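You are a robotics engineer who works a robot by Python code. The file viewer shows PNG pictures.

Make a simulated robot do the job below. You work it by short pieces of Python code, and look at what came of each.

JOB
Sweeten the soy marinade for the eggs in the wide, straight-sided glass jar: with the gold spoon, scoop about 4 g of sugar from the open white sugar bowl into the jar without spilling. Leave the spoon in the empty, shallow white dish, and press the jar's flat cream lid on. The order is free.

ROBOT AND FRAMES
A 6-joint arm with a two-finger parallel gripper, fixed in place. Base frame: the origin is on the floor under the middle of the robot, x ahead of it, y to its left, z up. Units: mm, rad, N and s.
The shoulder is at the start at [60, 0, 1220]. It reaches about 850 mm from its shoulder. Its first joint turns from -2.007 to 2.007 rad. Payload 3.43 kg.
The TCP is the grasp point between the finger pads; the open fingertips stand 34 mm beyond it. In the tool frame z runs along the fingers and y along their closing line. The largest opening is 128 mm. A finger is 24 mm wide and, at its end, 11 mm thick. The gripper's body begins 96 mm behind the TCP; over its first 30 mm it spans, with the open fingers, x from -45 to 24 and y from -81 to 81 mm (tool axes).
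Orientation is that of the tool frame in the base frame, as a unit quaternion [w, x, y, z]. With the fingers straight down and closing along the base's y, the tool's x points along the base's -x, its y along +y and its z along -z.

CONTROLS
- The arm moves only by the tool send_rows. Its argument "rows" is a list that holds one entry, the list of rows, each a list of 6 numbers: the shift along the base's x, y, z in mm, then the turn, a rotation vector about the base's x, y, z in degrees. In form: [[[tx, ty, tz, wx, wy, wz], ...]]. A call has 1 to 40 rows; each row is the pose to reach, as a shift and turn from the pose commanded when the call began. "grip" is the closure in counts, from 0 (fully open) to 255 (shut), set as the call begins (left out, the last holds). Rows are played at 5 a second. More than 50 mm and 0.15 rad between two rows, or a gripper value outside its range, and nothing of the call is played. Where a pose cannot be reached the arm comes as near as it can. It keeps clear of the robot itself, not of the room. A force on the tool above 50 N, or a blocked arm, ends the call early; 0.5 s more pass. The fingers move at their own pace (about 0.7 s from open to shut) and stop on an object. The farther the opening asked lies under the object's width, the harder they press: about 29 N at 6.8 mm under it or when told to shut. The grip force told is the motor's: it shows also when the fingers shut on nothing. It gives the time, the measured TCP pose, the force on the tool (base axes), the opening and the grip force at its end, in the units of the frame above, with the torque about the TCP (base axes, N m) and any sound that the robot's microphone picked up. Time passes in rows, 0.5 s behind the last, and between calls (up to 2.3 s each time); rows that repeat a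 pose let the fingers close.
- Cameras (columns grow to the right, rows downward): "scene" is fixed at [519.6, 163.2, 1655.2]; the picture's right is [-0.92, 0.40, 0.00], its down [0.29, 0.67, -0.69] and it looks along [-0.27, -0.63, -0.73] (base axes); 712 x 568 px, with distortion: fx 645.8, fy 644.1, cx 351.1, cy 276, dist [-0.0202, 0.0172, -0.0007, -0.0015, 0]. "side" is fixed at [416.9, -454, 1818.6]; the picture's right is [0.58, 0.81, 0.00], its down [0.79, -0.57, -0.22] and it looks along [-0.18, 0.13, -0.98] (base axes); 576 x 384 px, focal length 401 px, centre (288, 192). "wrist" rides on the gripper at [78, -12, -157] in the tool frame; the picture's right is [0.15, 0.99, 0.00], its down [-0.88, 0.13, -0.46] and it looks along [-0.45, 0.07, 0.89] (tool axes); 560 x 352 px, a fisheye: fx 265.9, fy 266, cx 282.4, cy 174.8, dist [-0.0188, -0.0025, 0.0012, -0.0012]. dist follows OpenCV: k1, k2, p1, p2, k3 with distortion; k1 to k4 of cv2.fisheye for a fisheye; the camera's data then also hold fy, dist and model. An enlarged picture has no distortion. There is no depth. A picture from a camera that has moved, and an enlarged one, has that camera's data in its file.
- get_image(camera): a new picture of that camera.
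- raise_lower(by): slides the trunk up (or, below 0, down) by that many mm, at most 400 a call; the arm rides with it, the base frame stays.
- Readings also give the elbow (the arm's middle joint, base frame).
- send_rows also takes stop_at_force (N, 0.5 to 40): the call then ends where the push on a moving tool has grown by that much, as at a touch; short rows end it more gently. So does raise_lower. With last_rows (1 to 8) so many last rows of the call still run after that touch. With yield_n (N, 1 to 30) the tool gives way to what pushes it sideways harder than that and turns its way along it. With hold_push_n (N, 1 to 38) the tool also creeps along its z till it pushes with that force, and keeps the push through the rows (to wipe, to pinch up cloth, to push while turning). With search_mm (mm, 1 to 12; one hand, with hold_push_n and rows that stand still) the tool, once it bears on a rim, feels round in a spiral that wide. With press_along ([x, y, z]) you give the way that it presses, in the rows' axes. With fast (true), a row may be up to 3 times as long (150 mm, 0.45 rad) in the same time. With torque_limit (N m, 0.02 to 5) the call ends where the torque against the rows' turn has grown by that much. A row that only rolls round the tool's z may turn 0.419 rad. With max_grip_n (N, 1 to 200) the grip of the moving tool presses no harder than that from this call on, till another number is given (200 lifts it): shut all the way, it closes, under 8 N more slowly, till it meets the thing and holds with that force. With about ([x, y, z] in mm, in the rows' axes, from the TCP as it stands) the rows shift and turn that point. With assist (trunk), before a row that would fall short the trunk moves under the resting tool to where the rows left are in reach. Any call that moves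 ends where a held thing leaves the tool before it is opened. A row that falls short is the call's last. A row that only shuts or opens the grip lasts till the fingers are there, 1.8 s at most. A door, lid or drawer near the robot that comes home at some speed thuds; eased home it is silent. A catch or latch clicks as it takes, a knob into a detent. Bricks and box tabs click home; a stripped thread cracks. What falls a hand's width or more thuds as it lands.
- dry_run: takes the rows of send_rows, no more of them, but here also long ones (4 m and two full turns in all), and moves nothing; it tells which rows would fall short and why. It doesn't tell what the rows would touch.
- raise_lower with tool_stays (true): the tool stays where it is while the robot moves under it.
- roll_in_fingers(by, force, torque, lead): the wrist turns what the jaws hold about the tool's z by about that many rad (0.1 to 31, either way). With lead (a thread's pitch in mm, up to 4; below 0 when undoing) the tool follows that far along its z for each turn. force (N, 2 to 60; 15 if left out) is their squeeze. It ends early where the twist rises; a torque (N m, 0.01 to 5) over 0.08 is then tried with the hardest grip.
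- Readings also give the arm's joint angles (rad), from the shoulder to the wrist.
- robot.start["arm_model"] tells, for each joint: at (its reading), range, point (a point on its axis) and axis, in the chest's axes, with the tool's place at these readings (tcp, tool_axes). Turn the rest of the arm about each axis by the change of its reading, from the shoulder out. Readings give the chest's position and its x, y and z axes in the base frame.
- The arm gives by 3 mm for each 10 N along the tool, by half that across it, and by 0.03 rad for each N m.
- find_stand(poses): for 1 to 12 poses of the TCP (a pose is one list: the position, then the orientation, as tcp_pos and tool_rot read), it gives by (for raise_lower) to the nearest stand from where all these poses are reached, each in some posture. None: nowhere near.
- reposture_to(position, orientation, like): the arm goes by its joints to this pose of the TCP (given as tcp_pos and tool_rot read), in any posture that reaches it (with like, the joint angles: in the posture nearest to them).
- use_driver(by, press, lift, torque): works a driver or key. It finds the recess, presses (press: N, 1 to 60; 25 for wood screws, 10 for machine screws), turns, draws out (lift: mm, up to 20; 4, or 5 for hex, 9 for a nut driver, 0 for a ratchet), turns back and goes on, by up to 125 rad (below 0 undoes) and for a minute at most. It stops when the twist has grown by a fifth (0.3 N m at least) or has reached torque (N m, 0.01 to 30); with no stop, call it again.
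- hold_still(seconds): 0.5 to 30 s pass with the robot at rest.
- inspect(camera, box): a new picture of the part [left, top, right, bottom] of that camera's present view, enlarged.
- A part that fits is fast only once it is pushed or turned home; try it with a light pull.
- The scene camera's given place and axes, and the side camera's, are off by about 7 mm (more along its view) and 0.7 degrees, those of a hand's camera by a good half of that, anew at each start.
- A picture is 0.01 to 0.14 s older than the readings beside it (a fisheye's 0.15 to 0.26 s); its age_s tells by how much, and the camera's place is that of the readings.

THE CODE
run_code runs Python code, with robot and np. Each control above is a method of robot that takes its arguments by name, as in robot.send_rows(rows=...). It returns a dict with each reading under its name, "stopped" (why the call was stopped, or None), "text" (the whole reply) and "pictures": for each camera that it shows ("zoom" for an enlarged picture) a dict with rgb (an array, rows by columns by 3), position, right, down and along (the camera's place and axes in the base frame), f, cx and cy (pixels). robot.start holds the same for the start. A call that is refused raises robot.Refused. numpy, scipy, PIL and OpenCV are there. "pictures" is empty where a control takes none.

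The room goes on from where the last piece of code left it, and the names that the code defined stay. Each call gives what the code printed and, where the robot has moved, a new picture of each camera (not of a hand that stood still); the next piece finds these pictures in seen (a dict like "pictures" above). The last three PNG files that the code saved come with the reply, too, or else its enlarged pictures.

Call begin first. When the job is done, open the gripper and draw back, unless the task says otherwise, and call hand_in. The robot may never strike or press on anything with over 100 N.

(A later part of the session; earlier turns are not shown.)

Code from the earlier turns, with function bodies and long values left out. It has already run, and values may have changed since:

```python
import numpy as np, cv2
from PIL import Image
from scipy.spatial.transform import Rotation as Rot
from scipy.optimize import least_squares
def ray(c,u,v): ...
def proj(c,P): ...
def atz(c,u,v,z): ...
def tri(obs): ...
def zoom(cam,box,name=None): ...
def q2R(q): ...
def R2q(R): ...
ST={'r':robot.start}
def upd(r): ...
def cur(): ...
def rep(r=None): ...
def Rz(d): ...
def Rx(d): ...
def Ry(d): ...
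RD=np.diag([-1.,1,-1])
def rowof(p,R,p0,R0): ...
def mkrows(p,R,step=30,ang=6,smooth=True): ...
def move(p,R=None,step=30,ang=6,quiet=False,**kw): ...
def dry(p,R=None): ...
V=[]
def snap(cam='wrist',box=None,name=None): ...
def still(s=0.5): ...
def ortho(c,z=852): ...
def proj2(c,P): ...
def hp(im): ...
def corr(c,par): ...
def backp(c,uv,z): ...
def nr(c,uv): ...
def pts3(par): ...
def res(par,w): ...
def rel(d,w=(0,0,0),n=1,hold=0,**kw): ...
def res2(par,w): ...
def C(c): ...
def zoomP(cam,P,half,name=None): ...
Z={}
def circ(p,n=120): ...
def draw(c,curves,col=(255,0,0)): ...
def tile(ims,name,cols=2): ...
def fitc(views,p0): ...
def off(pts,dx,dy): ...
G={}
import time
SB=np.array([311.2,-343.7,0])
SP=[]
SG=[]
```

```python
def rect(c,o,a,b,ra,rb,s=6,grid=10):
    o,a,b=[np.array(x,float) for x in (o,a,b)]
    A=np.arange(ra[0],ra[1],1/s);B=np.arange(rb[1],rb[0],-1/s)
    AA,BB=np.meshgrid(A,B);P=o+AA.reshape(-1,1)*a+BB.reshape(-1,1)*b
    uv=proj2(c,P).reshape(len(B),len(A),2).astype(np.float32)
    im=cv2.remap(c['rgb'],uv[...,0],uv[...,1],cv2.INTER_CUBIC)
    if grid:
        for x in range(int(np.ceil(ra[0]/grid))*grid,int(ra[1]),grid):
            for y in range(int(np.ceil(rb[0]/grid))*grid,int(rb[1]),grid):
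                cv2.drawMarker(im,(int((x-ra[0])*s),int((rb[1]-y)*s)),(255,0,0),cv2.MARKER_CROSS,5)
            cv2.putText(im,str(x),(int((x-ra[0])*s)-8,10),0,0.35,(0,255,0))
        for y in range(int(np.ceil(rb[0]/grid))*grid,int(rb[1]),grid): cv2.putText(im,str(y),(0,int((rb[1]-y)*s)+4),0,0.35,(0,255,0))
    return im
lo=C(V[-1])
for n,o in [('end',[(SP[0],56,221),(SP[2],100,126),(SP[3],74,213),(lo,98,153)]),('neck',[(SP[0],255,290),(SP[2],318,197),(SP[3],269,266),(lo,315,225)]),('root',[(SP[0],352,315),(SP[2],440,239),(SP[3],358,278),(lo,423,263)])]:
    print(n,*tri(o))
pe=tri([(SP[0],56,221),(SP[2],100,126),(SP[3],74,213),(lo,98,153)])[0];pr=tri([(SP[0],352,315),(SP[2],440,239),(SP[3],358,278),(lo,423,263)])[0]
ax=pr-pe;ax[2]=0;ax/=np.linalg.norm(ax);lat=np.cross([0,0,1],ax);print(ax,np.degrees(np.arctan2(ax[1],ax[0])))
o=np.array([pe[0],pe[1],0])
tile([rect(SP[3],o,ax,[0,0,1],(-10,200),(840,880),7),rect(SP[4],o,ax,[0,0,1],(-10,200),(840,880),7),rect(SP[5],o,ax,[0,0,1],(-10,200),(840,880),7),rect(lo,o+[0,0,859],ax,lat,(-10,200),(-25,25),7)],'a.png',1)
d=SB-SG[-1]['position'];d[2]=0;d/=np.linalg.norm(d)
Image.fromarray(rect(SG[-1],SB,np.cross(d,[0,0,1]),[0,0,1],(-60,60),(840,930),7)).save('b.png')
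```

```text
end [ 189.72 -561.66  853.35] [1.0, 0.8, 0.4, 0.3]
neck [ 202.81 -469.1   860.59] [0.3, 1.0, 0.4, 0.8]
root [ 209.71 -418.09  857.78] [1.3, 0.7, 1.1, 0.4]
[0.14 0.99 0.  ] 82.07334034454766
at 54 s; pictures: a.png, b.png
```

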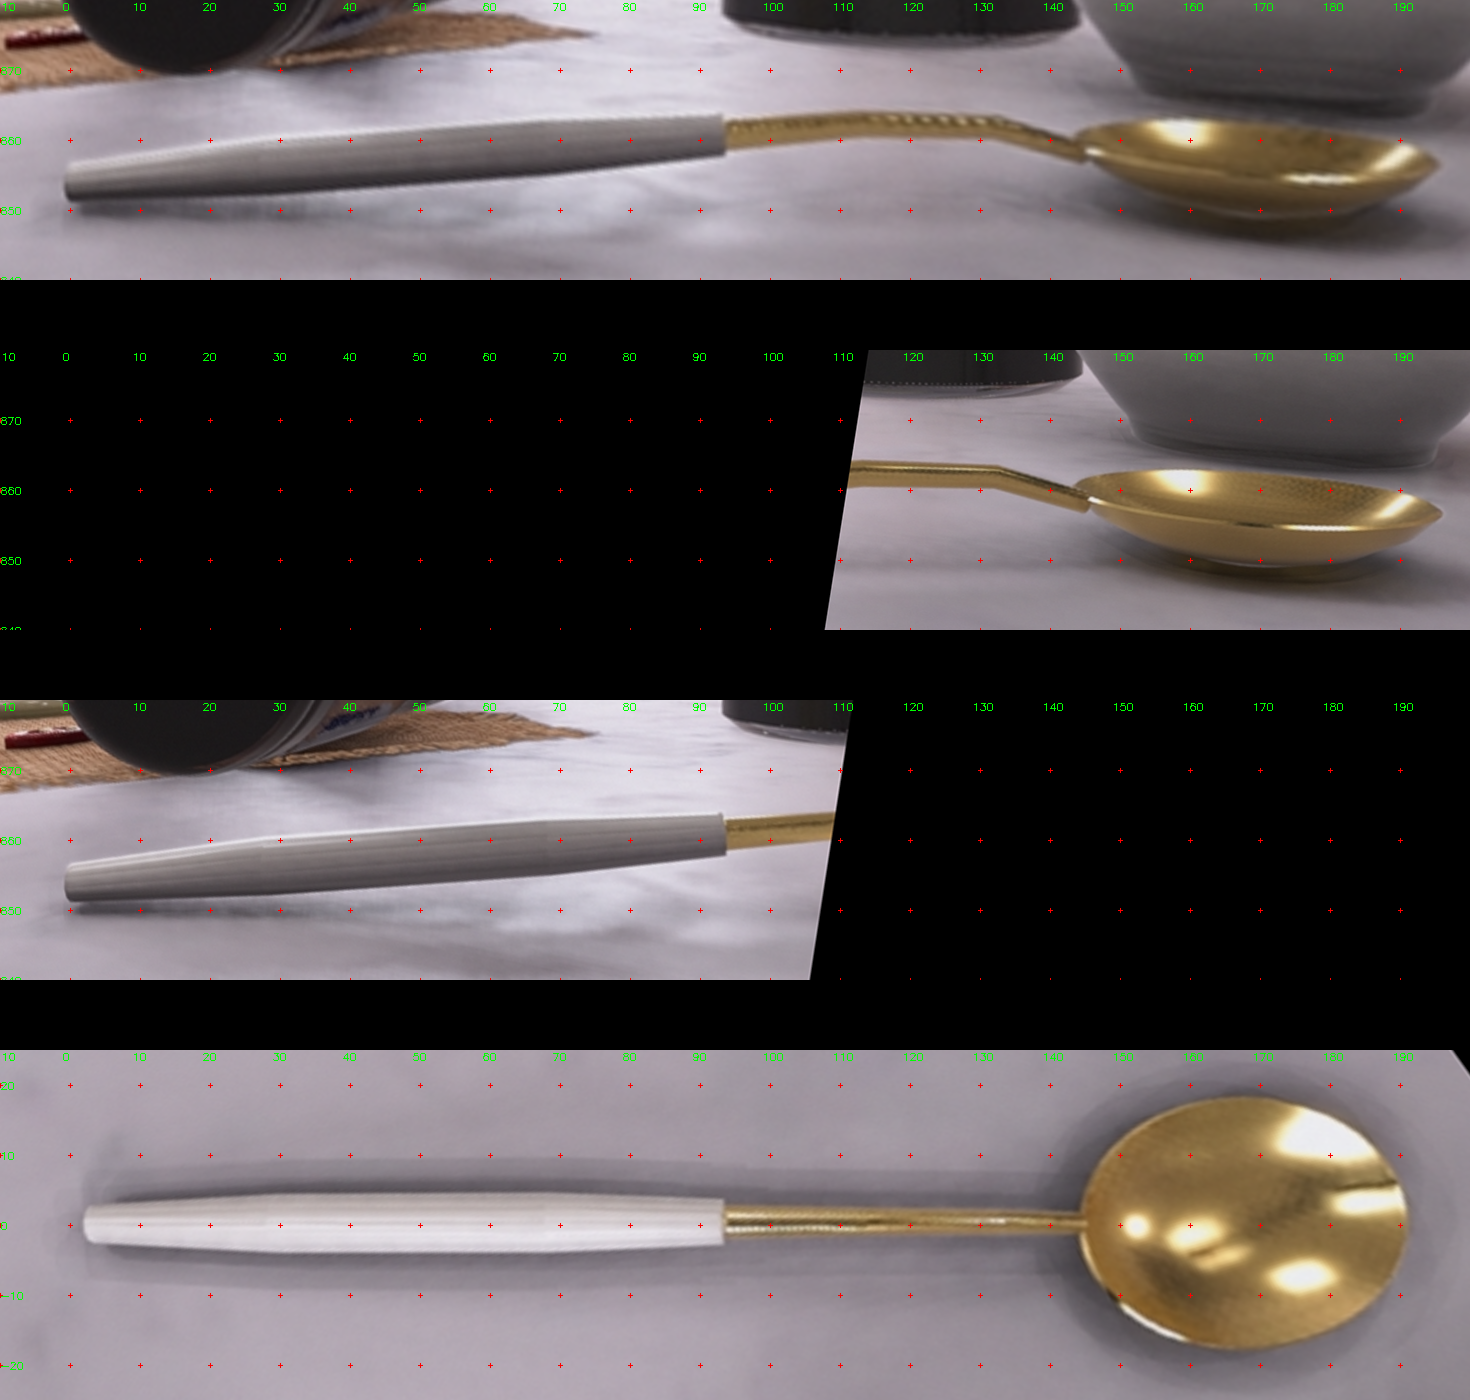

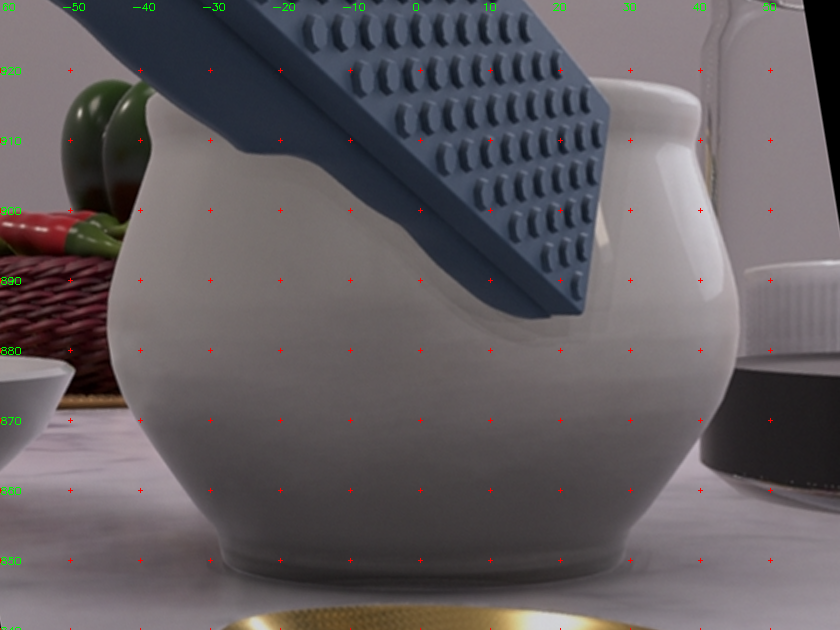

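```python
move([215,-470,1020],Ry(-60)@RD,quiet=True)
move([230,-480,1020],RD,quiet=True,grip=175)
up=np.array([0,0,1.])
def toolR(psi,beta):
    a=np.array([np.cos(np.radians(psi)),np.sin(np.radians(psi)),0]);b=np.radians(beta)
    z=-up*np.cos(b)+a*np.sin(b);x=a*np.cos(b)+up*np.sin(b);return np.stack([x,np.cross(z,x),z],1)
PSI=82.0
Rg=toolR(PSI,5); hp_=o+ax*58+[0,0,858.2]
tip0=o+ax*58+[0,0,853.2]; pg=tip0-34*Rg[:,2]; print(pg)
move(pg+[0,0,45],Rg);still(0.6);rep()
# spoon frame in world at rest
def spR(psi,th,roll=0): return Rz(psi)@Ry(th)@Rx(roll)
Rs0=spR(PSI,2.5); ps0=o+ax*191+[0,0,857.3]
Rts=Rg.T@Rs0; pts_=Rg.T@(ps0-pg); print(pts_)
def tool_for(tip,psi,th,roll=0):
    R=spR(psi,th,roll)@Rts.T; return np.array(tip,float)-R@pts_,R
for psi in (82,100,115):
    a=np.array([np.cos(np.radians(psi)),np.sin(np.radians(psi)),0])
    p0,R0=cur();rows=[]
    for r_,z_,th in [(0,960,0),(-15,930,40),(-15,930,75),(-20,858,75),(24,858,48),(37,880,29),(25,925,0)]:
        rows.append(rowof(*tool_for(SB+a*r_+[0,0,z_],psi,th),p0,R0))
    print(psi,robot.dry_run(rows=[rows])['text'])
c=zoomP('wrist',hp_,45)
Image.fromarray(draw(c,[[o+ax*s+[0,0,854+s*0.073] for s in range(0,94,4)]])).save('a.png')
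```

```text
[ 197.3  -507.15  887.07]
t 61.7 tcp [199.1, -508.9, 932.0] q [-0.029, 0.755, 0.655, 0.031] F [-0.1, 0.4, 0.3] T [0.03, -0.02, 0.0] gap 40.3 0.0 j [1.318, 1.086, 0.0, 1.096, 0.035, 1.04, 0.374] stop None
t 62.3 tcp [199.6, -508.6, 932.2] q [-0.029, 0.753, 0.657, 0.031] F [-0.6, 0.0, -0.8] T [0.0, 0.04, -0.02] gap 40.3 0.0 j [1.318, 1.086, 0.0, 1.098, 0.033, 1.038, 0.37] stop None
[132.85  -0.17  41.51]
82 every row is in reach
100 would fall short: row 4, 5 (row 4: joint 6 at its end (1 is at the shoulder); short by 72.0 mm and 0.0 rad; another posture of the arm reaches the last pose; with assist the robot looks for a place from which the rows are in reach)
115 would fall short: row 3, 4, 5, 6, 7 (row 3: the arm can't take that pose from this posture; short by 81.0 mm and 0.593 rad; another posture of the arm reaches the last pose; with assist the robot looks for a place from which the rows are in reach)
at 62 s; pictures: scene, wrist, side, a.png
```

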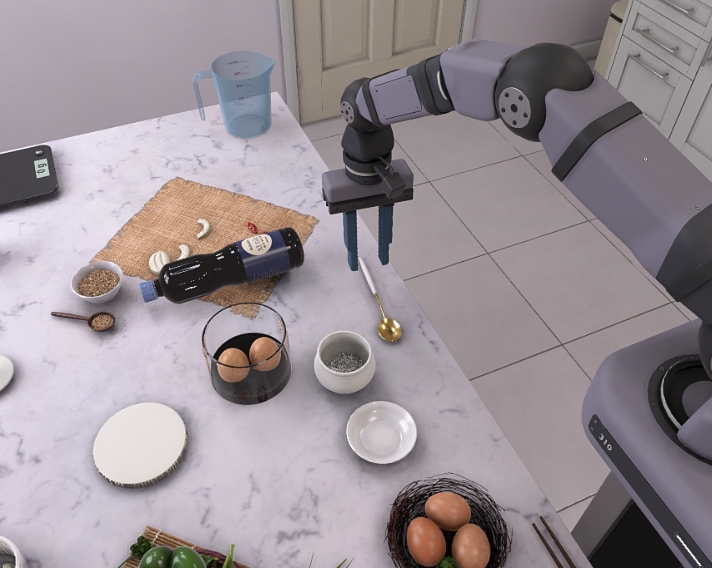

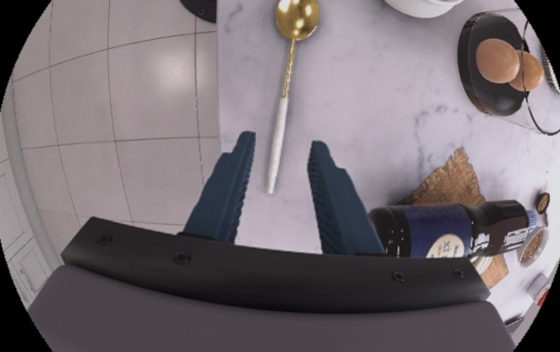

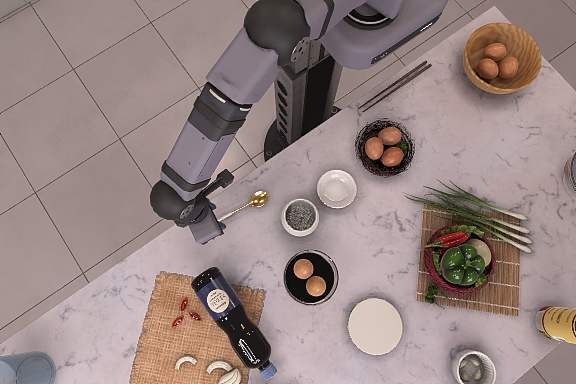

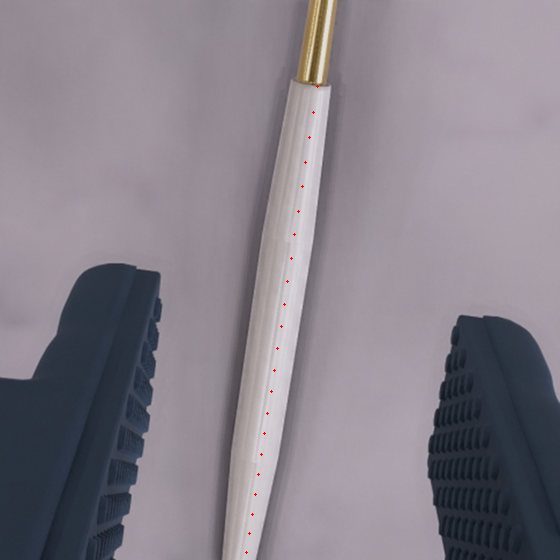

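```python
AM=robot.start['arm_model']
JI=[0,1,3,4,5,6]
def fk(q,chest=np.array([0,0,1220.]),allp=False):
    T=np.eye(4);ptsl=[]
    for i in JI:
        a=np.array(AM['axis'][i]);p=np.array(AM['point'][i]);R=Rot.from_rotvec(a/np.linalg.norm(a)*(q[i]-AM['at'][i])).as_matrix()
        ptsl.append((T@np.r_[p,1])[:3]+chest)
        M=np.eye(4);M[:3,:3]=R;M[:3,3]=p-R@p;T=T@M
    p=(T@np.r_[AM['tcp'],1])[:3]+chest;R=T[:3,:3]@np.array(AM['tool_axes']).T
    return (p,R,ptsl) if allp else (p,R)
def ik(p,R,q0,chest=np.array([0,0,1220.])):
    def f(x):
        q=np.zeros(7);q[JI]=x;a,B=fk(q,chest);return np.r_[a-p,200*Rot.from_matrix(B@R.T).as_rotvec()]
    s=least_squares(f,np.array(q0)[JI]);q=np.zeros(7);q[JI]=s.x;return q,np.abs(s.fun).max()
print(fk(ST['r']['joint angles'])[0])
for dz in (0,-150):
  for psi in (50,65,82):
    a=np.array([np.cos(np.radians(psi)),np.sin(np.radians(psi)),0]);q=ST['r']['joint angles'];print('dz',dz,'psi',psi)
    for r_,z_,th in [(0,960,0),(-15,930,25),(-15,930,50),(-15,930,75),(-20,858,75),(24,858,48),(37,880,29),(25,925,0)]:
        q,e=ik(*tool_for(SB+a*r_+[0,0,z_],psi,th),q,np.array([0,0,1220.+dz]));print('  ',th,q,round(e,1),fk(q,np.array([0,0,1220.+dz]),True)[2][4])
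t0=time.time()
for k in range(3):
    r=still(30);print(r['force'],r.get('mean force'),r['torque'],time.time()-t0)
print(r['text'])
```

```text
[ 198.75 -508.3   931.64]
dz 0 psi 50
   0 [1.28 0.81 0.   1.45 0.13 0.95 0.91] 0.0 [ 202.06 -474.03 1232.65]
   25 [ 1.06  0.63  0.    1.73 -0.44  0.72  1.53] 0.0 [ 276.72 -385.05 1248.95]
   50 [ 0.74  0.59  0.    1.86 -0.99  0.94  2.24] 0.0 [ 365.71 -279.01 1235.48]
   75 [ 0.46  0.79  0.    1.79 -1.16  1.36  2.59] 0.0 [ 442.69 -187.26 1164.77]
   75 [ 0.47  0.99  0.    1.72 -1.2   1.31  2.71] 0.0 [ 439.48 -191.09 1092.77]
   48 [ 0.67  0.76  0.    1.85 -1.02  0.87  2.42] 0.0 [ 383.88 -257.34 1166.77]
   29 [ 0.89  0.69  0.    1.83 -0.64  0.65  1.9 ] 0.0 [ 324.51 -328.1  1200.88]
   0 [1.24 0.85 0.   1.53 0.15 0.84 0.93] 0.0 [ 218.13 -454.88 1197.65]
dz 0 psi 65
   0 [1.22 0.92 0.   1.24 0.1  1.08 0.73] 0.0 [ 239.51 -497.84 1232.65]
   25 [ 1.04  0.66  0.    1.67 -0.41  0.67  1.27] 0.0 [ 288.6  -392.57 1248.95]
   50 [ 0.75  0.54  0.    1.96 -1.17  0.77  2.19] 0.0 [ 347.1  -267.1  1235.48]
   75 [ 0.44  0.69  0.    2.03 -1.4   1.21  2.69] 0.0 [ 397.72 -158.56 1164.77]
   75 [ 0.45  0.91  0.    1.95 -1.47  1.19  2.84] 0.0 [ 395.61 -163.09 1092.77]
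   48 [ 0.68  0.71  0.    1.98 -1.27  0.72  2.44] 0.0 [ 359.06 -241.48 1166.77]
   29 [ 0.9   0.68  0.    1.85 -0.69  0.54  1.69] 0.0 [ 320.02 -325.19 1200.88]
   0 [1.19 0.93 0.   1.35 0.12 0.95 0.74] 0.0 [ 250.08 -475.18 1197.65]
dz 0 psi 82
   0 [1.15 1.05 0.   1.   0.07 1.21 0.53] 0.0 [ 287.71 -512.06 1232.65]
   25 [ 1.02  0.7   0.    1.61 -0.33  0.63  0.94] 0.0 [ 303.88 -397.04 1248.95]
   50 [ 0.78  0.49  0.    2.05 -1.42  0.58  2.17] 0.0 [ 323.14 -259.95 1235.48]
   75 [ 0.47  0.6   0.    2.26 -1.77  1.1   2.84] 0.0 [ 339.81 -141.35 1164.77]
   75 [ 0.48  0.85  0.    2.18 -1.87  1.14  3.02] 0.0 [ 339.11 -146.3  1092.77]
   48 [ 0.72  0.65  0.    2.11 -1.65  0.58  2.53] 0.0 [ 327.08 -231.95 1166.77]
   29 [ 0.9   0.67  0.    1.87 -0.7   0.42  1.42] 0.0 [ 314.22 -323.42 1200.88]
   0 [1.13 1.02 0.   1.16 0.08 1.06 0.54] 0.0 [ 291.19 -487.31 1197.65]
dz -150 psi 50
   0 [1.28 0.6  0.   1.29 0.11 1.32 0.96] 0.0 [ 202.06 -474.03 1232.65]
   25 [ 1.06  0.4   0.    1.55 -0.32  1.1   1.35] 0.0 [ 276.72 -385.05 1248.95]
   50 [ 0.74  0.32  0.    1.71 -0.81  1.21  1.87] 0.0 [ 365.71 -279.01 1235.48]
   75 [ 0.46  0.46  0.    1.76 -1.12  1.52  2.26] 0.0 [ 442.69 -187.26 1164.77]
   75 [ 0.47  0.6   0.    1.81 -1.14  1.43  2.43] 0.0 [ 439.48 -191.09 1092.77]
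   48 [ 0.67  0.42  0.    1.81 -0.82  1.1   2.06] 0.0 [ 383.88 -257.34 1166.77]
   29 [ 0.89  0.39  0.    1.74 -0.45  0.99  1.62] 0.0 [ 324.51 -328.1  1200.88]
   0 [1.24 0.59 0.   1.43 0.12 1.19 0.98] 0.0 [ 218.13 -454.88 1197.65]
dz -150 psi 65
   0 [1.22 0.74 0.   1.06 0.09 1.44 0.77] 0.0 [ 239.51 -497.84 1232.65]
   25 [ 1.04  0.44  0.    1.49 -0.29  1.05  1.09] 0.0 [ 288.6  -392.57 1248.95]
   50 [ 0.75  0.26  0.    1.81 -0.86  1.01  1.71] 0.0 [ 347.1  -267.1  1235.48]
   75 [ 0.44  0.31  0.    1.99 -1.27  1.31  2.27] 0.0 [ 397.72 -158.56 1164.77]
   75 [ 0.45  0.48  0.    2.04 -1.34  1.25  2.48] 0.0 [ 395.61 -163.09 1092.77]
   48 [ 0.68  0.34  0.    1.94 -0.93  0.91  1.94] 0.0 [ 359.06 -241.48 1166.77]
   29 [ 0.9   0.38  0.    1.76 -0.44  0.88  1.37] 0.0 [ 320.02 -325.19 1200.88]
   0 [1.19 0.69 0.   1.25 0.1  1.29 0.78] 0.0 [ 250.08 -475.18 1197.65]
dz -150 psi 82
   0 [1.15 0.91 0.   0.76 0.07 1.59 0.56] 0.0 [ 287.71 -512.06 1232.65]
   25 [ 1.02  0.48  0.    1.43 -0.23  1.    0.79] 0.0 [ 303.88 -397.04 1248.95]
   50 [ 0.78  0.19  0.    1.9  -0.89  0.77  1.5 ] 0.0 [ 323.14 -259.95 1235.48]
   75 [ 0.47  0.15  0.    2.23 -1.51  1.07  2.29] 0.0 [ 339.81 -141.35 1164.77]
   75 [ 0.48  0.34  0.    2.27 -1.66  1.06  2.57] 0.0 [ 339.11 -146.3  1092.77]
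   48 [ 0.72  0.26  0.    2.07 -1.05  0.68  1.8 ] 0.0 [ 327.08 -231.95 1166.77]
   29 [ 0.9   0.36  0.    1.78 -0.39  0.77  1.06] 0.0 [ 314.22 -323.42 1200.88]
   0 [1.13 0.81 0.   1.05 0.07 1.39 0.57] 0.0 [ 291.19 -487.31 1197.65]
[0.1, -0.2, 0.3] [-0.02, 0.01, 0.01] [-0.04, 0.01, 0.02] 16.961988925933838
[-0.1, 0.0, -0.4] [0.0, 0.04, 0.0] [0.0, 0.01, 0.0] 32.166547536849976
[0.2, 0.4, -0.3] [-0.02, -0.03, 0.05] [-0.02, -0.02, 0.0] 46.45533728599548
time: 152.3
tcp_pos: [199.6, -508.6, 932.2]
tool_rot: [-0.029, 0.753, 0.657, 0.031]
force: [0.2, 0.4, -0.3]
mean force: [-0.02, -0.03, 0.05]
torque: [-0.02, -0.02, 0.0]
finger_gap: 40.3
grasp_force: 0.0
joint angles: [1.318, 1.086, 0.0, 1.098, 0.033, 1.038, 0.37]
elbow: [131.3, -269.7, 1327.7]
trunk travel left (down, up): [-900.0, 90.0]
chest position: [-0.1, -0.6, 1219.7]
chest axes: [[1.0, 0.0, 0.0], [0.0, 1.0, 0.0], [0.0, 0.0, 1.0]]
at 152 s; pictures: scene, wrist, side
```

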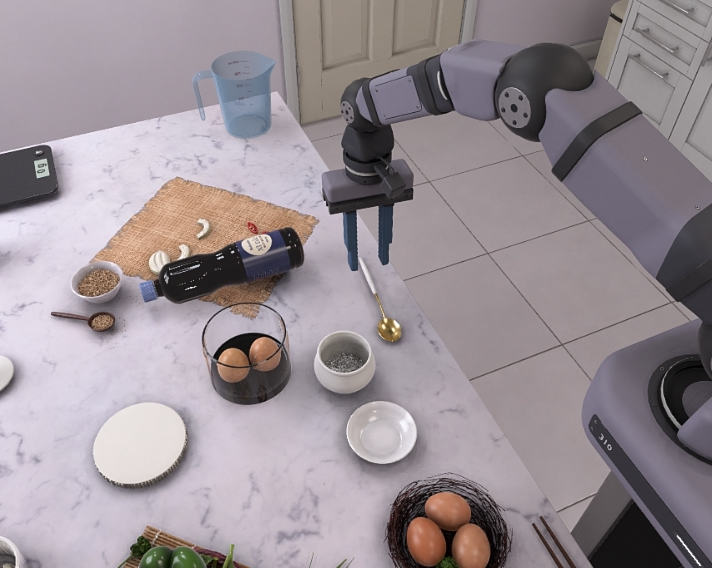

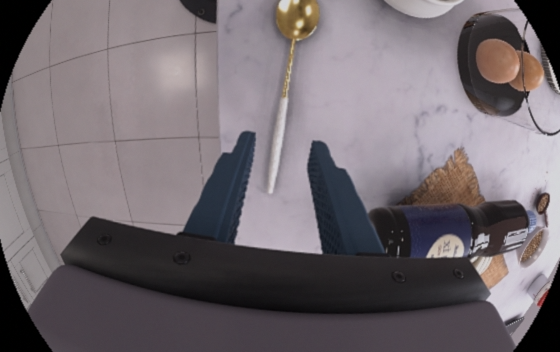

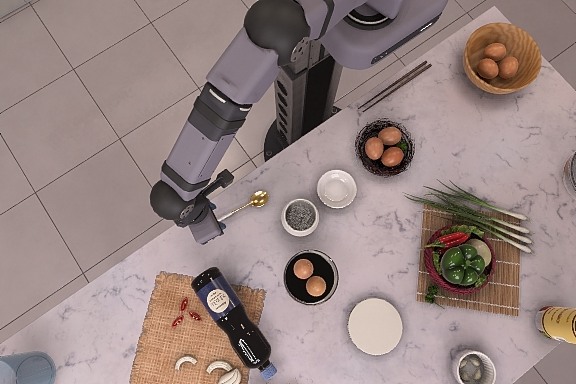

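```python
def err(p,R):
    p0,R0=cur();return np.array(p)-p0,Rot.from_matrix(R@R0.T).as_rotvec(degrees=True)
def fine(p,R,tol=0.6,atol=0.35,n=4,**kw):
    for k in range(n):
        d,w=err(p,R)
        if np.linalg.norm(d)<tol and np.linalg.norm(w)<atol: break
        r=rel(d*0.8,w*0.6,hold=2,**kw)
        if r['stopped']: print(r['stopped']);break
    d,w=err(p,R);print('err',d,w)
pg2=pg+lat*0.5
move(pg2+[0,0,15],Rg,step=10);fine(pg2+[0,0,15],Rg)
move(pg2+[0,0,3],Rg,step=4,stop_at_force=5);fine(pg2+[0,0,1.5],Rg,stop_at_force=5)
rep()
c=zoomP('wrist',hp_,35);c2=zoomP('scene',hp_,50)
tile([c['rgb'],c2['rgb']],'a.png')
```

```text
t 153.5 tcp [197.3, -505.1, 901.8] q [-0.029, 0.755, 0.654, 0.032] F [-0.1, -0.3, -0.4] T [0.0, 0.02, 0.01] gap 40.3 0.2 j [1.321, 1.14, 0.0, 1.101, 0.035, 0.981, 0.372] stop None
err [ 1.51 -0.18 -1.33] [-0.19  0.16 -0.12]
t 157.6 tcp [197.5, -509.4, 889.3] q [-0.026, 0.753, 0.656, 0.03] F [-0.2, -0.8, 1.0] T [-0.02, -0.02, 0.0] gap 40.3 0.0 j [1.321, 1.175, 0.0, 1.073, 0.038, 0.967, 0.365] stop None
err [ 0.71  1.22 -0.53] [-0.02  0.31 -0.11]
t 160.8 tcp [196.1, -508.3, 889.1] q [-0.027, 0.753, 0.656, 0.035] F [0.1, -0.7, -0.2] T [0.0, -0.01, -0.03] gap 40.3 0.0 j [1.326, 1.178, 0.0, 1.07, 0.044, 0.976, 0.356] stop None
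at 161 s; pictures: scene, wrist, side, a.png
```

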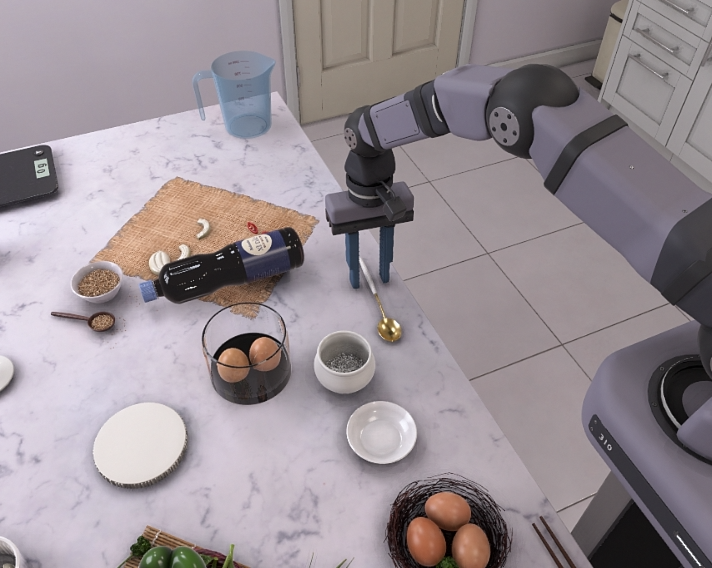

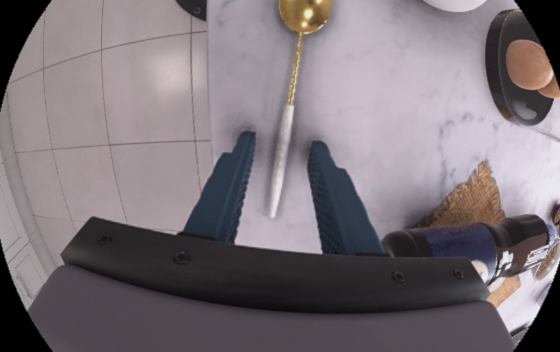

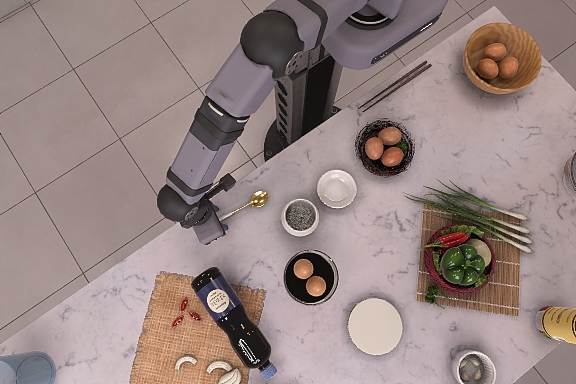

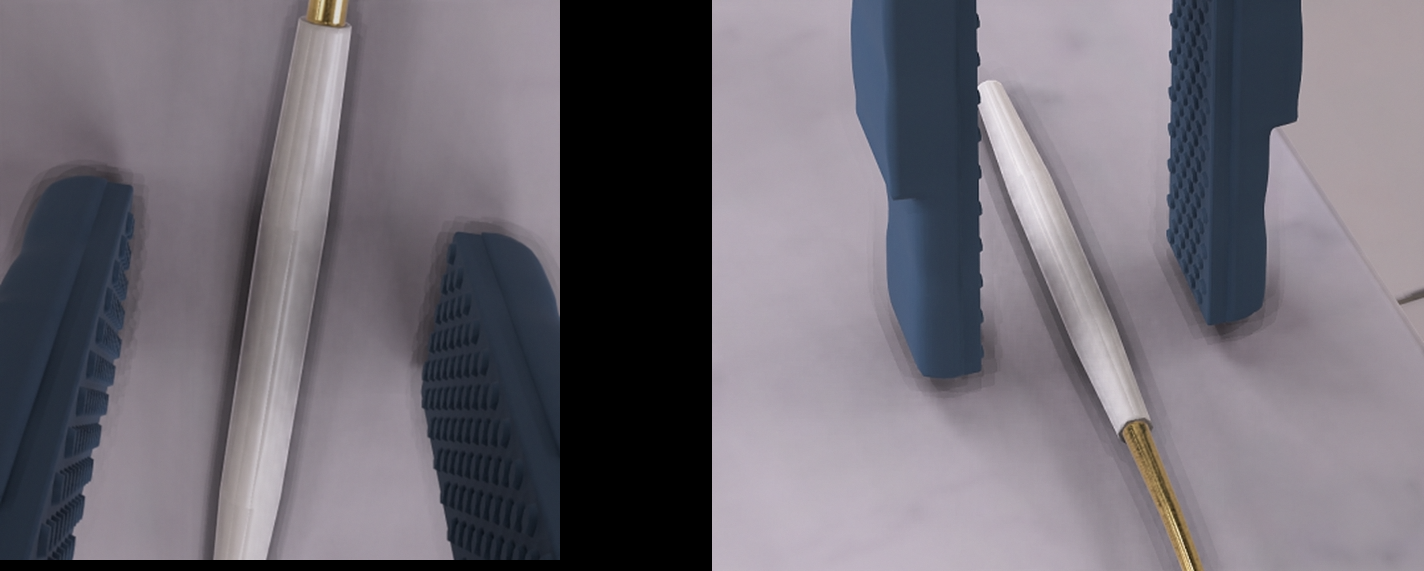

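```python
for k in range(5):
    r=rel([0,0,-0.8],hold=3);print(r['tcp_pos'],r.get('mean force'))
    if r['tcp_pos'][2]<886.9 or r['mean force'][2]>1.5: break
for g in (205,225): r=rel([0,0,0],hold=2,grip=g);print(r['finger_gap'],r['grasp_force'],r['force'])
r=rel([0,0,0],hold=7,grip=255,max_grip_n=10);rep()
r=rel([0,0,0],hold=5,grip=255,max_grip_n=200);rep();print(r['text'])
PG,RG=cur()
c=zoomP('wrist',hp_+ax*50,80);c2=zoomP('scene',hp_+ax*50,80)
tile([c['rgb'],c2['rgb']],'a.png')
```

```text
[197.3, -507.3, 887.5] [-0.4, 0.03, 0.38]
[197.5, -508.0, 886.7] [0.1, -0.08, -0.12]
25.3 0.1 [0.0, -0.5, 0.3]
15.3 0.0 [0.1, -0.1, -0.7]
t 167.0 tcp [197.3, -507.9, 886.9] q [-0.032, 0.753, 0.656, 0.033] F [-0.5, 0.5, -1.1] T [0.0, 0.02, 0.02] gap 6.4 15.0 j [1.321, 1.19, 0.0, 1.054, 0.035, 0.984, 0.367] stop None
t 168.3 tcp [197.3, -507.9, 886.9] q [-0.032, 0.753, 0.656, 0.033] F [0.3, -0.5, -0.4] T [-0.01, -0.01, 0.03] gap 6.4 14.4 j [1.321, 1.19, 0.0, 1.054, 0.035, 0.984, 0.367] stop None
time: 168.3
tcp_pos: [197.3, -507.9, 886.9]
tool_rot: [-0.032, 0.753, 0.656, 0.033]
force: [0.3, -0.5, -0.4]
mean force: [0.11, 0.17, 0.13]
torque: [-0.01, -0.01, 0.03]
finger_gap: 6.4
grasp_force: 14.4
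joint angles: [1.321, 1.19, 0.0, 1.054, 0.035, 0.984, 0.367]
elbow: [128.6, -277.0, 1298.6]
joints allow a turn about the tool's z of: [2.618, -3.316]
trunk travel left (down, up): [-900.0, 90.0]
chest position: [-0.1, -0.6, 1219.7]
chest axes: [[1.0, 0.0, 0.0], [0.0, 1.0, 0.0], [0.0, 0.0, 1.0]]
at 168 s; pictures: scene, wrist, side, a.png
```

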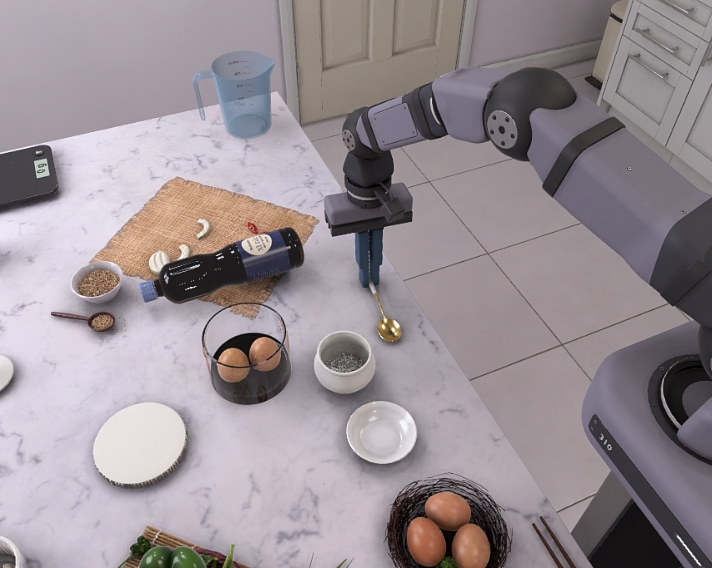

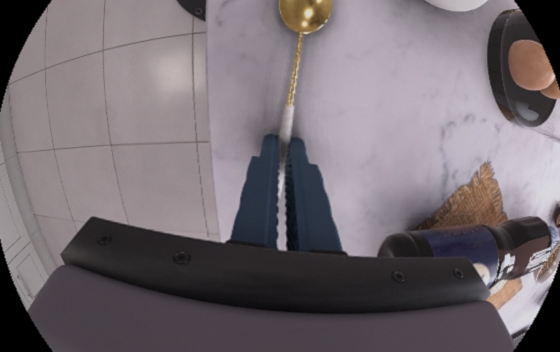

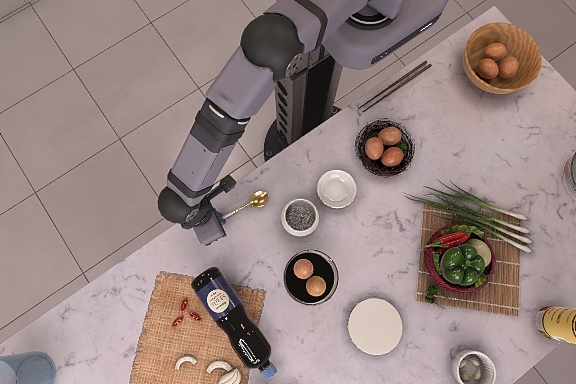

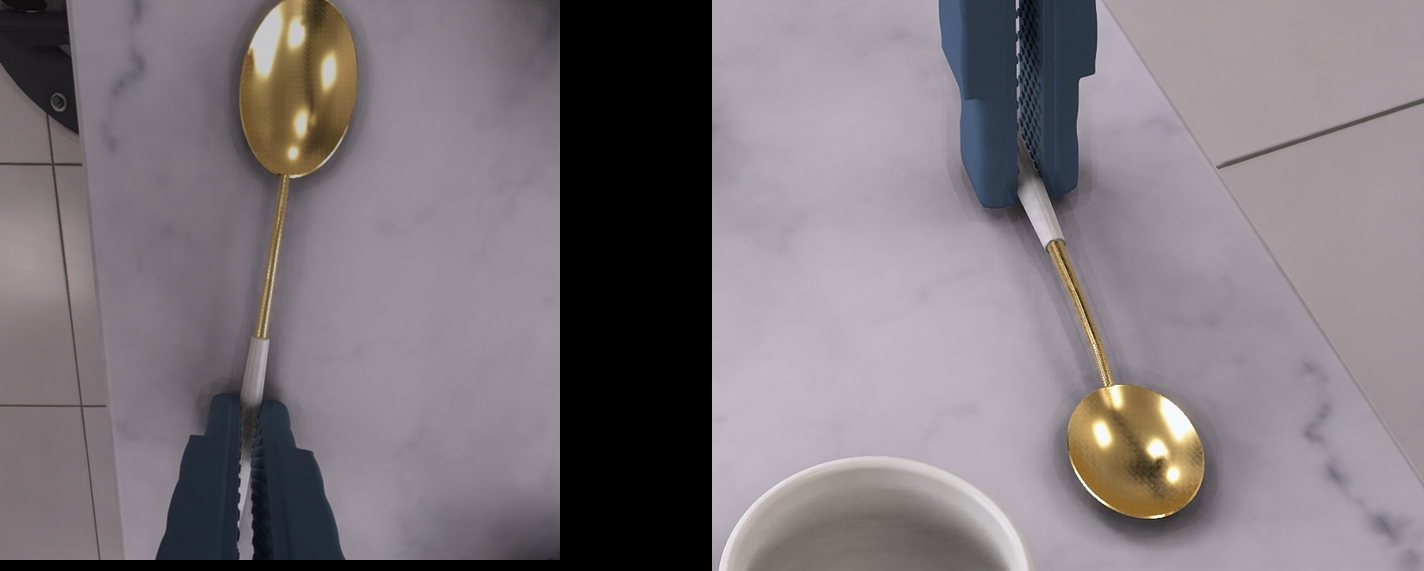

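```python
r=rel([0,0,0],hold=2,grip=232);print(r['finger_gap'],r['grasp_force'])
r=rel([0,0,0],hold=6,grip=255);rep()
PG,RG=cur()
c=zoomP('wrist',hp_+ax*70,80);c2=zoomP('scene',hp_+ax*50,80)
tile([c['rgb'],c2['rgb']],'a.png')
```

```text
11.0 0.0
t 171.1 tcp [197.3, -507.9, 886.9] q [-0.032, 0.753, 0.656, 0.033] F [0.3, 0.4, -0.4] T [-0.03, 0.0, 0.0] gap 5.8 29.2 j [1.321, 1.19, 0.0, 1.054, 0.035, 0.984, 0.367] stop None
at 171 s; pictures: scene, wrist, side, a.png
```

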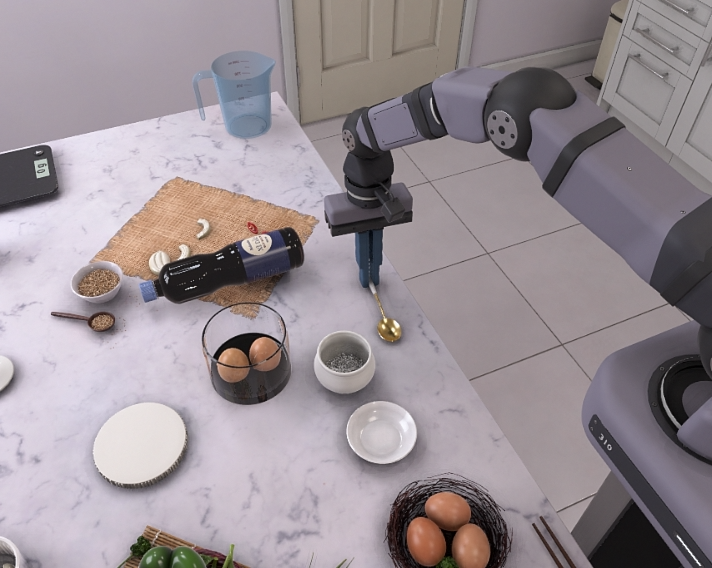

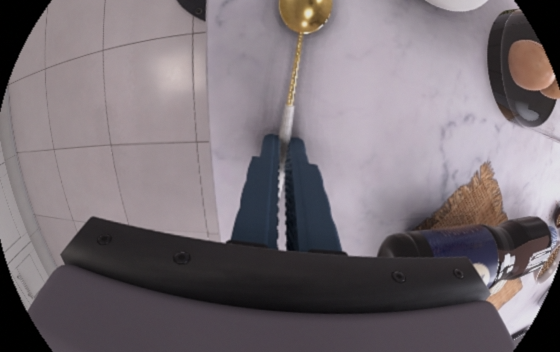

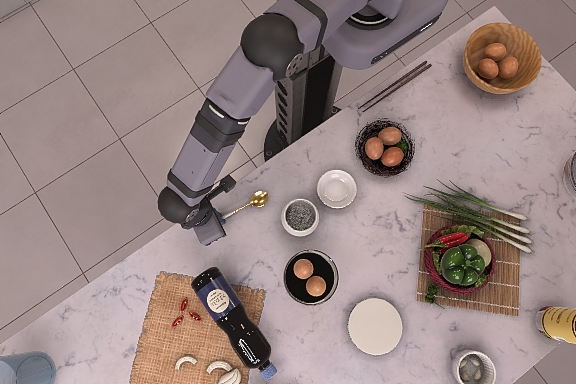

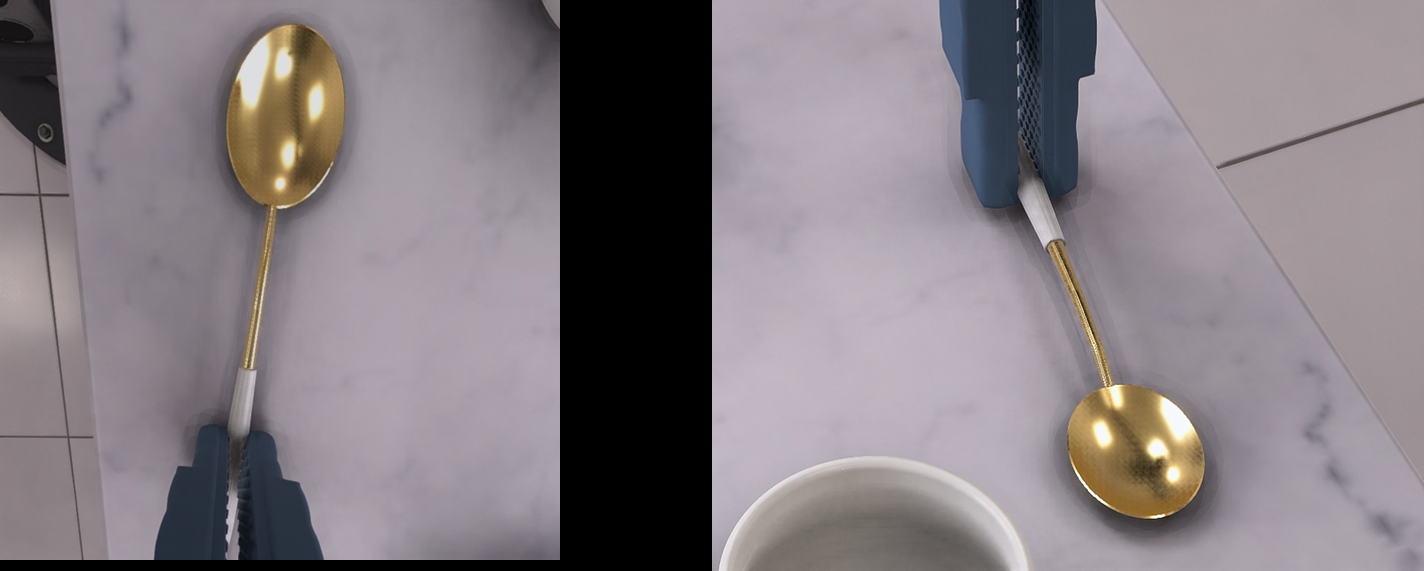

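```python
Rts=RG.T@Rs0; pts_=RG.T@(ps0-PG)
aa=np.linspace(0,2*np.pi,48,endpoint=False)
RIM=np.stack([-23.25+23.25*np.cos(aa),18*np.sin(aa),0*aa],1)
sN=np.arange(0,146,3.);zN=np.interp(sN,[0,93,112,132,145],[854,860.7,862.2,862,858.3])
NECK=(np.array([o+ax*s+[0,0,z] for s,z in zip(sN,zN)])-ps0)@Rs0
def sp_pose(p=None,R=None):
    if p is None: p,R=cur()
    return p+R@pts_,R@Rts
def spw(P,p=None,R=None):
    t,Rs=sp_pose(p,R);return t+P@Rs.T
def sp_state():
    t,Rs=sp_pose();e=Rot.from_matrix(Rs).as_euler('ZYX',degrees=True);return t,e
WB=[235,0,365,110]
def look(name='a.png',half=55,model=True,extra=[]):
    cen=spw(np.array([[-30.,0,0]]))[0]
    cs=[C(snap('wrist',WB)),zoomP('scene',cen,half),zoomP('side',cen,half)]
    tile([draw(c,[spw(RIM),spw(NECK)]+extra) if model else c['rgb'] for c in cs],name,3);return cs
cs0=look('a.png')
r=rel([0,0,20],n=4);r=rel([0,0,80],n=4,hold=2);rep()
WB=[230,0,370,70]
cs1=look('b.png')
```

```text
t 173.9 tcp [196.2, -507.1, 983.6] q [-0.029, 0.754, 0.656, 0.031] F [-0.6, 0.6, 0.3] T [-0.01, 0.01, -0.02] gap 0.0 22.1 j [1.323, 0.981, 0.0, 1.114, 0.033, 1.131, 0.37] stop stopped in row 6: the held thing left the tool; the commanded pose is now the measured one
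at 174 s; pictures: scene, wrist, side
```

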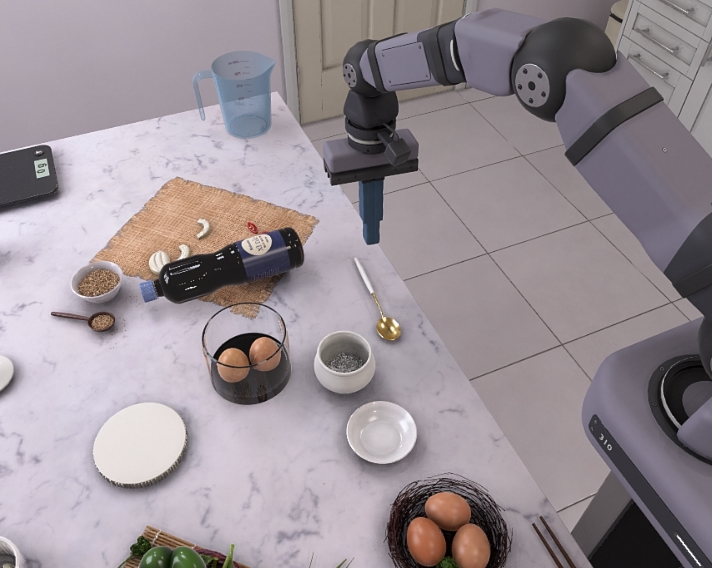

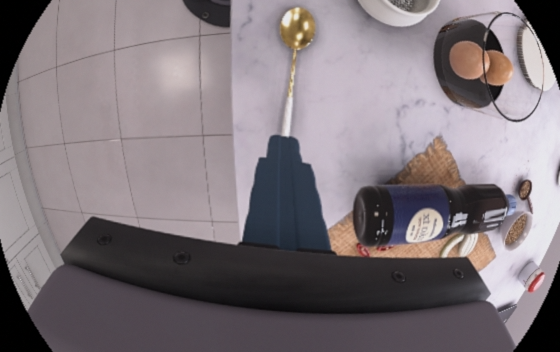

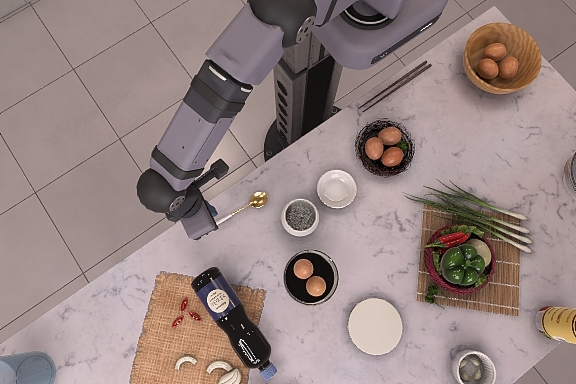

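```python
print(r['text'])
c=zoomP('scene',[200,-470,858],110); c2=zoomP('wrist',[205,-430,858],80)
tile([draw(x,[spw(RIM,PG,RG),spw(NECK,PG,RG)]) for x in cs0+[c,c2]],'c.png',3)
```

```text
time: 173.9
tcp_pos: [196.2, -507.1, 983.6]
tool_rot: [-0.029, 0.754, 0.656, 0.031]
force: [-0.6, 0.6, 0.3]
mean force: [0.46, 1.35, 1.77]
torque: [-0.01, 0.01, -0.02]
finger_gap: 0.0
grasp_force: 22.1
joint angles: [1.323, 0.981, 0.0, 1.114, 0.033, 1.131, 0.37]
elbow: [127.0, -257.3, 1354.7]
joints allow a turn about the tool's z of: [2.618, -3.316]
trunk travel left (down, up): [-900.0, 90.0]
chest position: [-0.1, -0.5, 1219.7]
chest axes: [[1.0, 0.0, 0.0], [0.0, 1.0, -0.0001], [0.0, 0.0001, 1.0]]
stopped in row 6: the held thing left the tool; the commanded pose is now the measured one
at 174 s; pictures: none, as the robot has not moved
```

View /workdir/runs/start0/c.png

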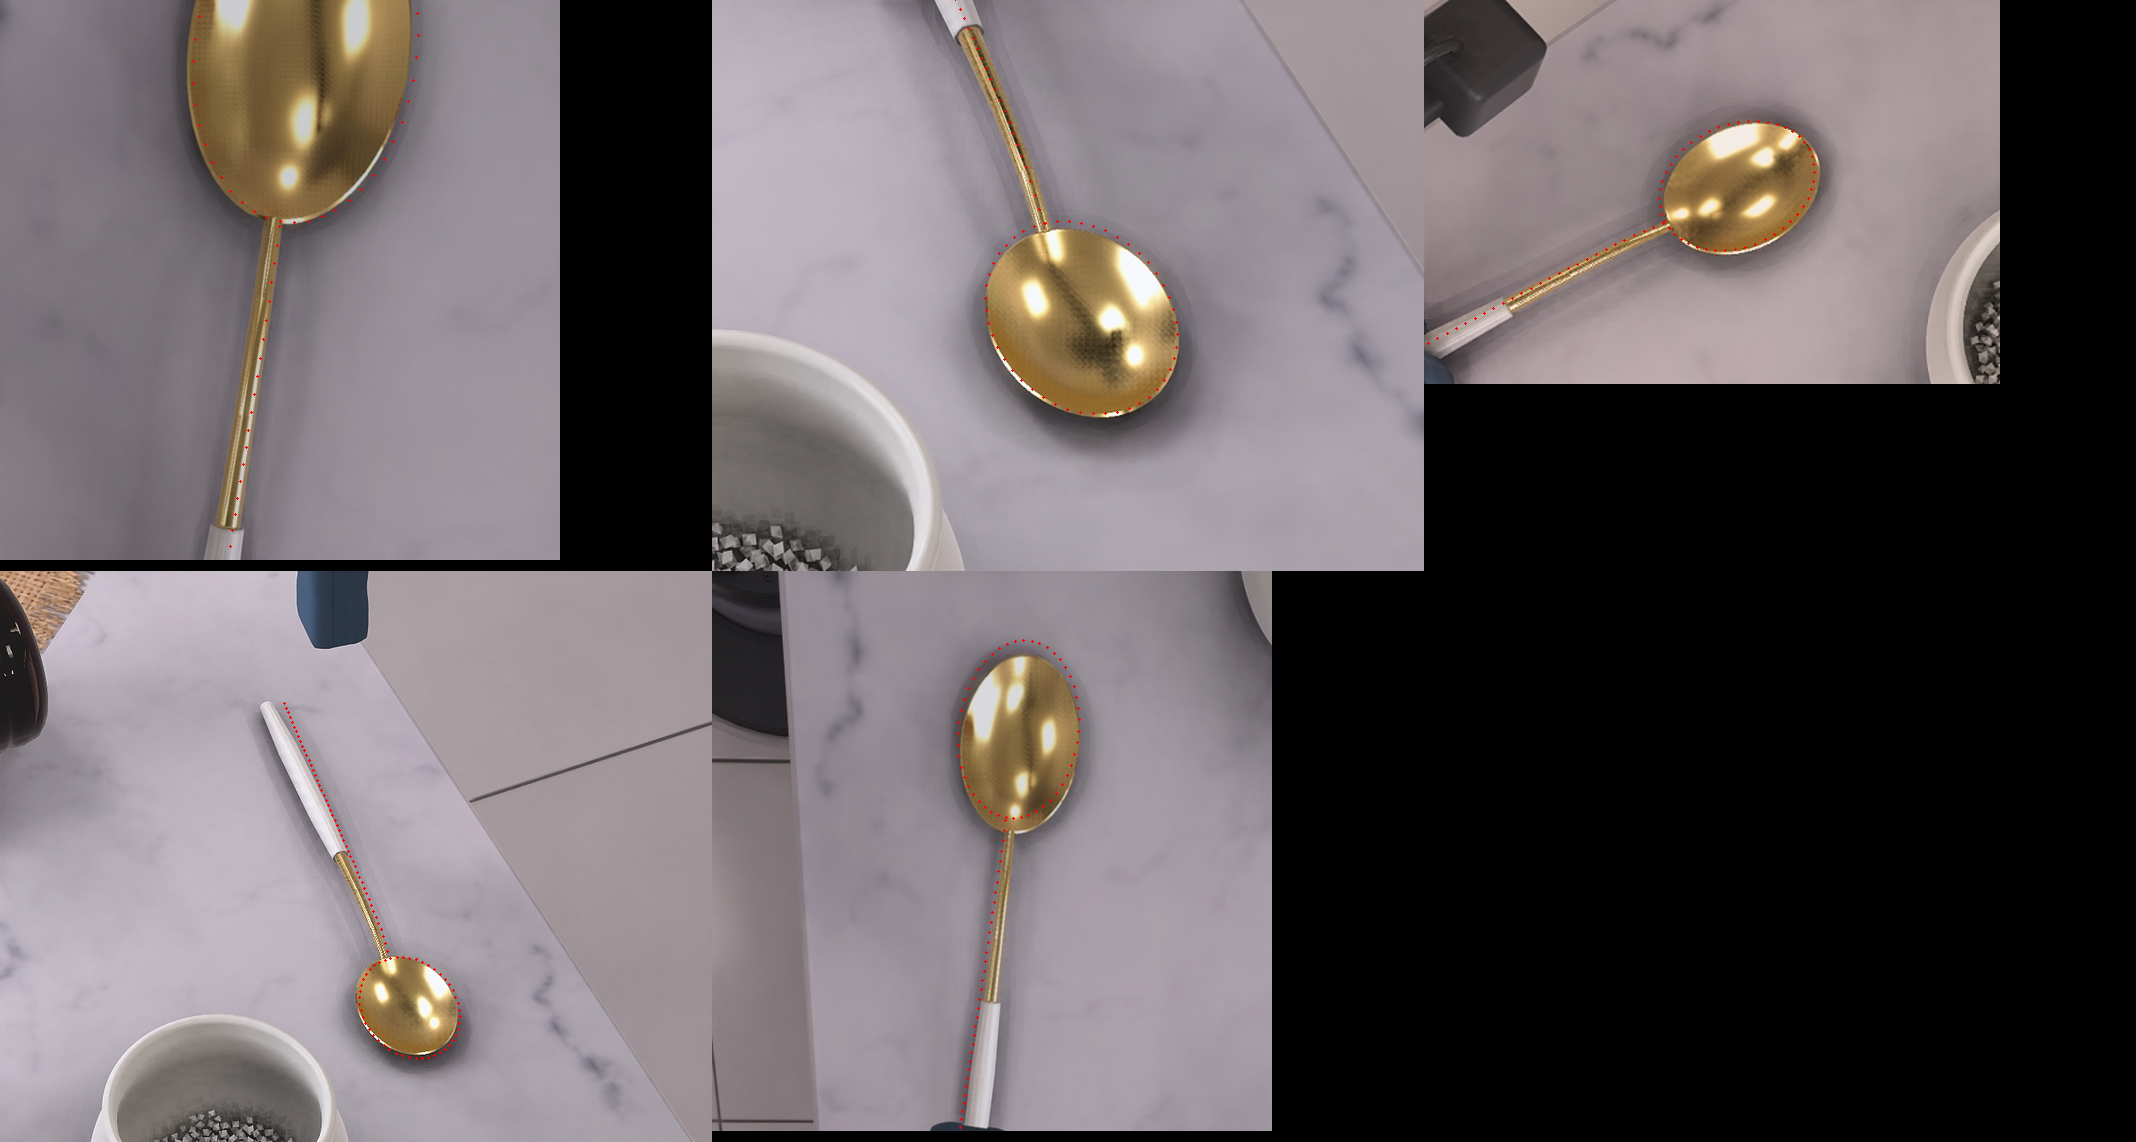

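```python
r=rel([0,0,0],hold=3,grip=190)
move(PG+[2,-2,45],Rg,step=20);still(0.6)
cw=zoomP('wrist',[203,-470,858],105); cs_=zoomP('scene',[200,-470,858],110); cd=zoomP('side',[200,-470,858],80)
tile([rect(c,o+[0,0,858],ax,lat,(-10,200),(-25,25),7) for c in (cw,cs_,cd)],'d.png',1)
```

```text
t 176.0 tcp [199.8, -509.9, 934.0] q [-0.03, 0.754, 0.656, 0.032] F [0.5, -0.1, -0.4] T [0.0, 0.01, -0.02] gap 33.1 0.2 j [1.319, 1.094, 0.0, 1.073, 0.035, 1.058, 0.372] stop None
at 177 s; pictures: scene, wrist, side, d.png
```

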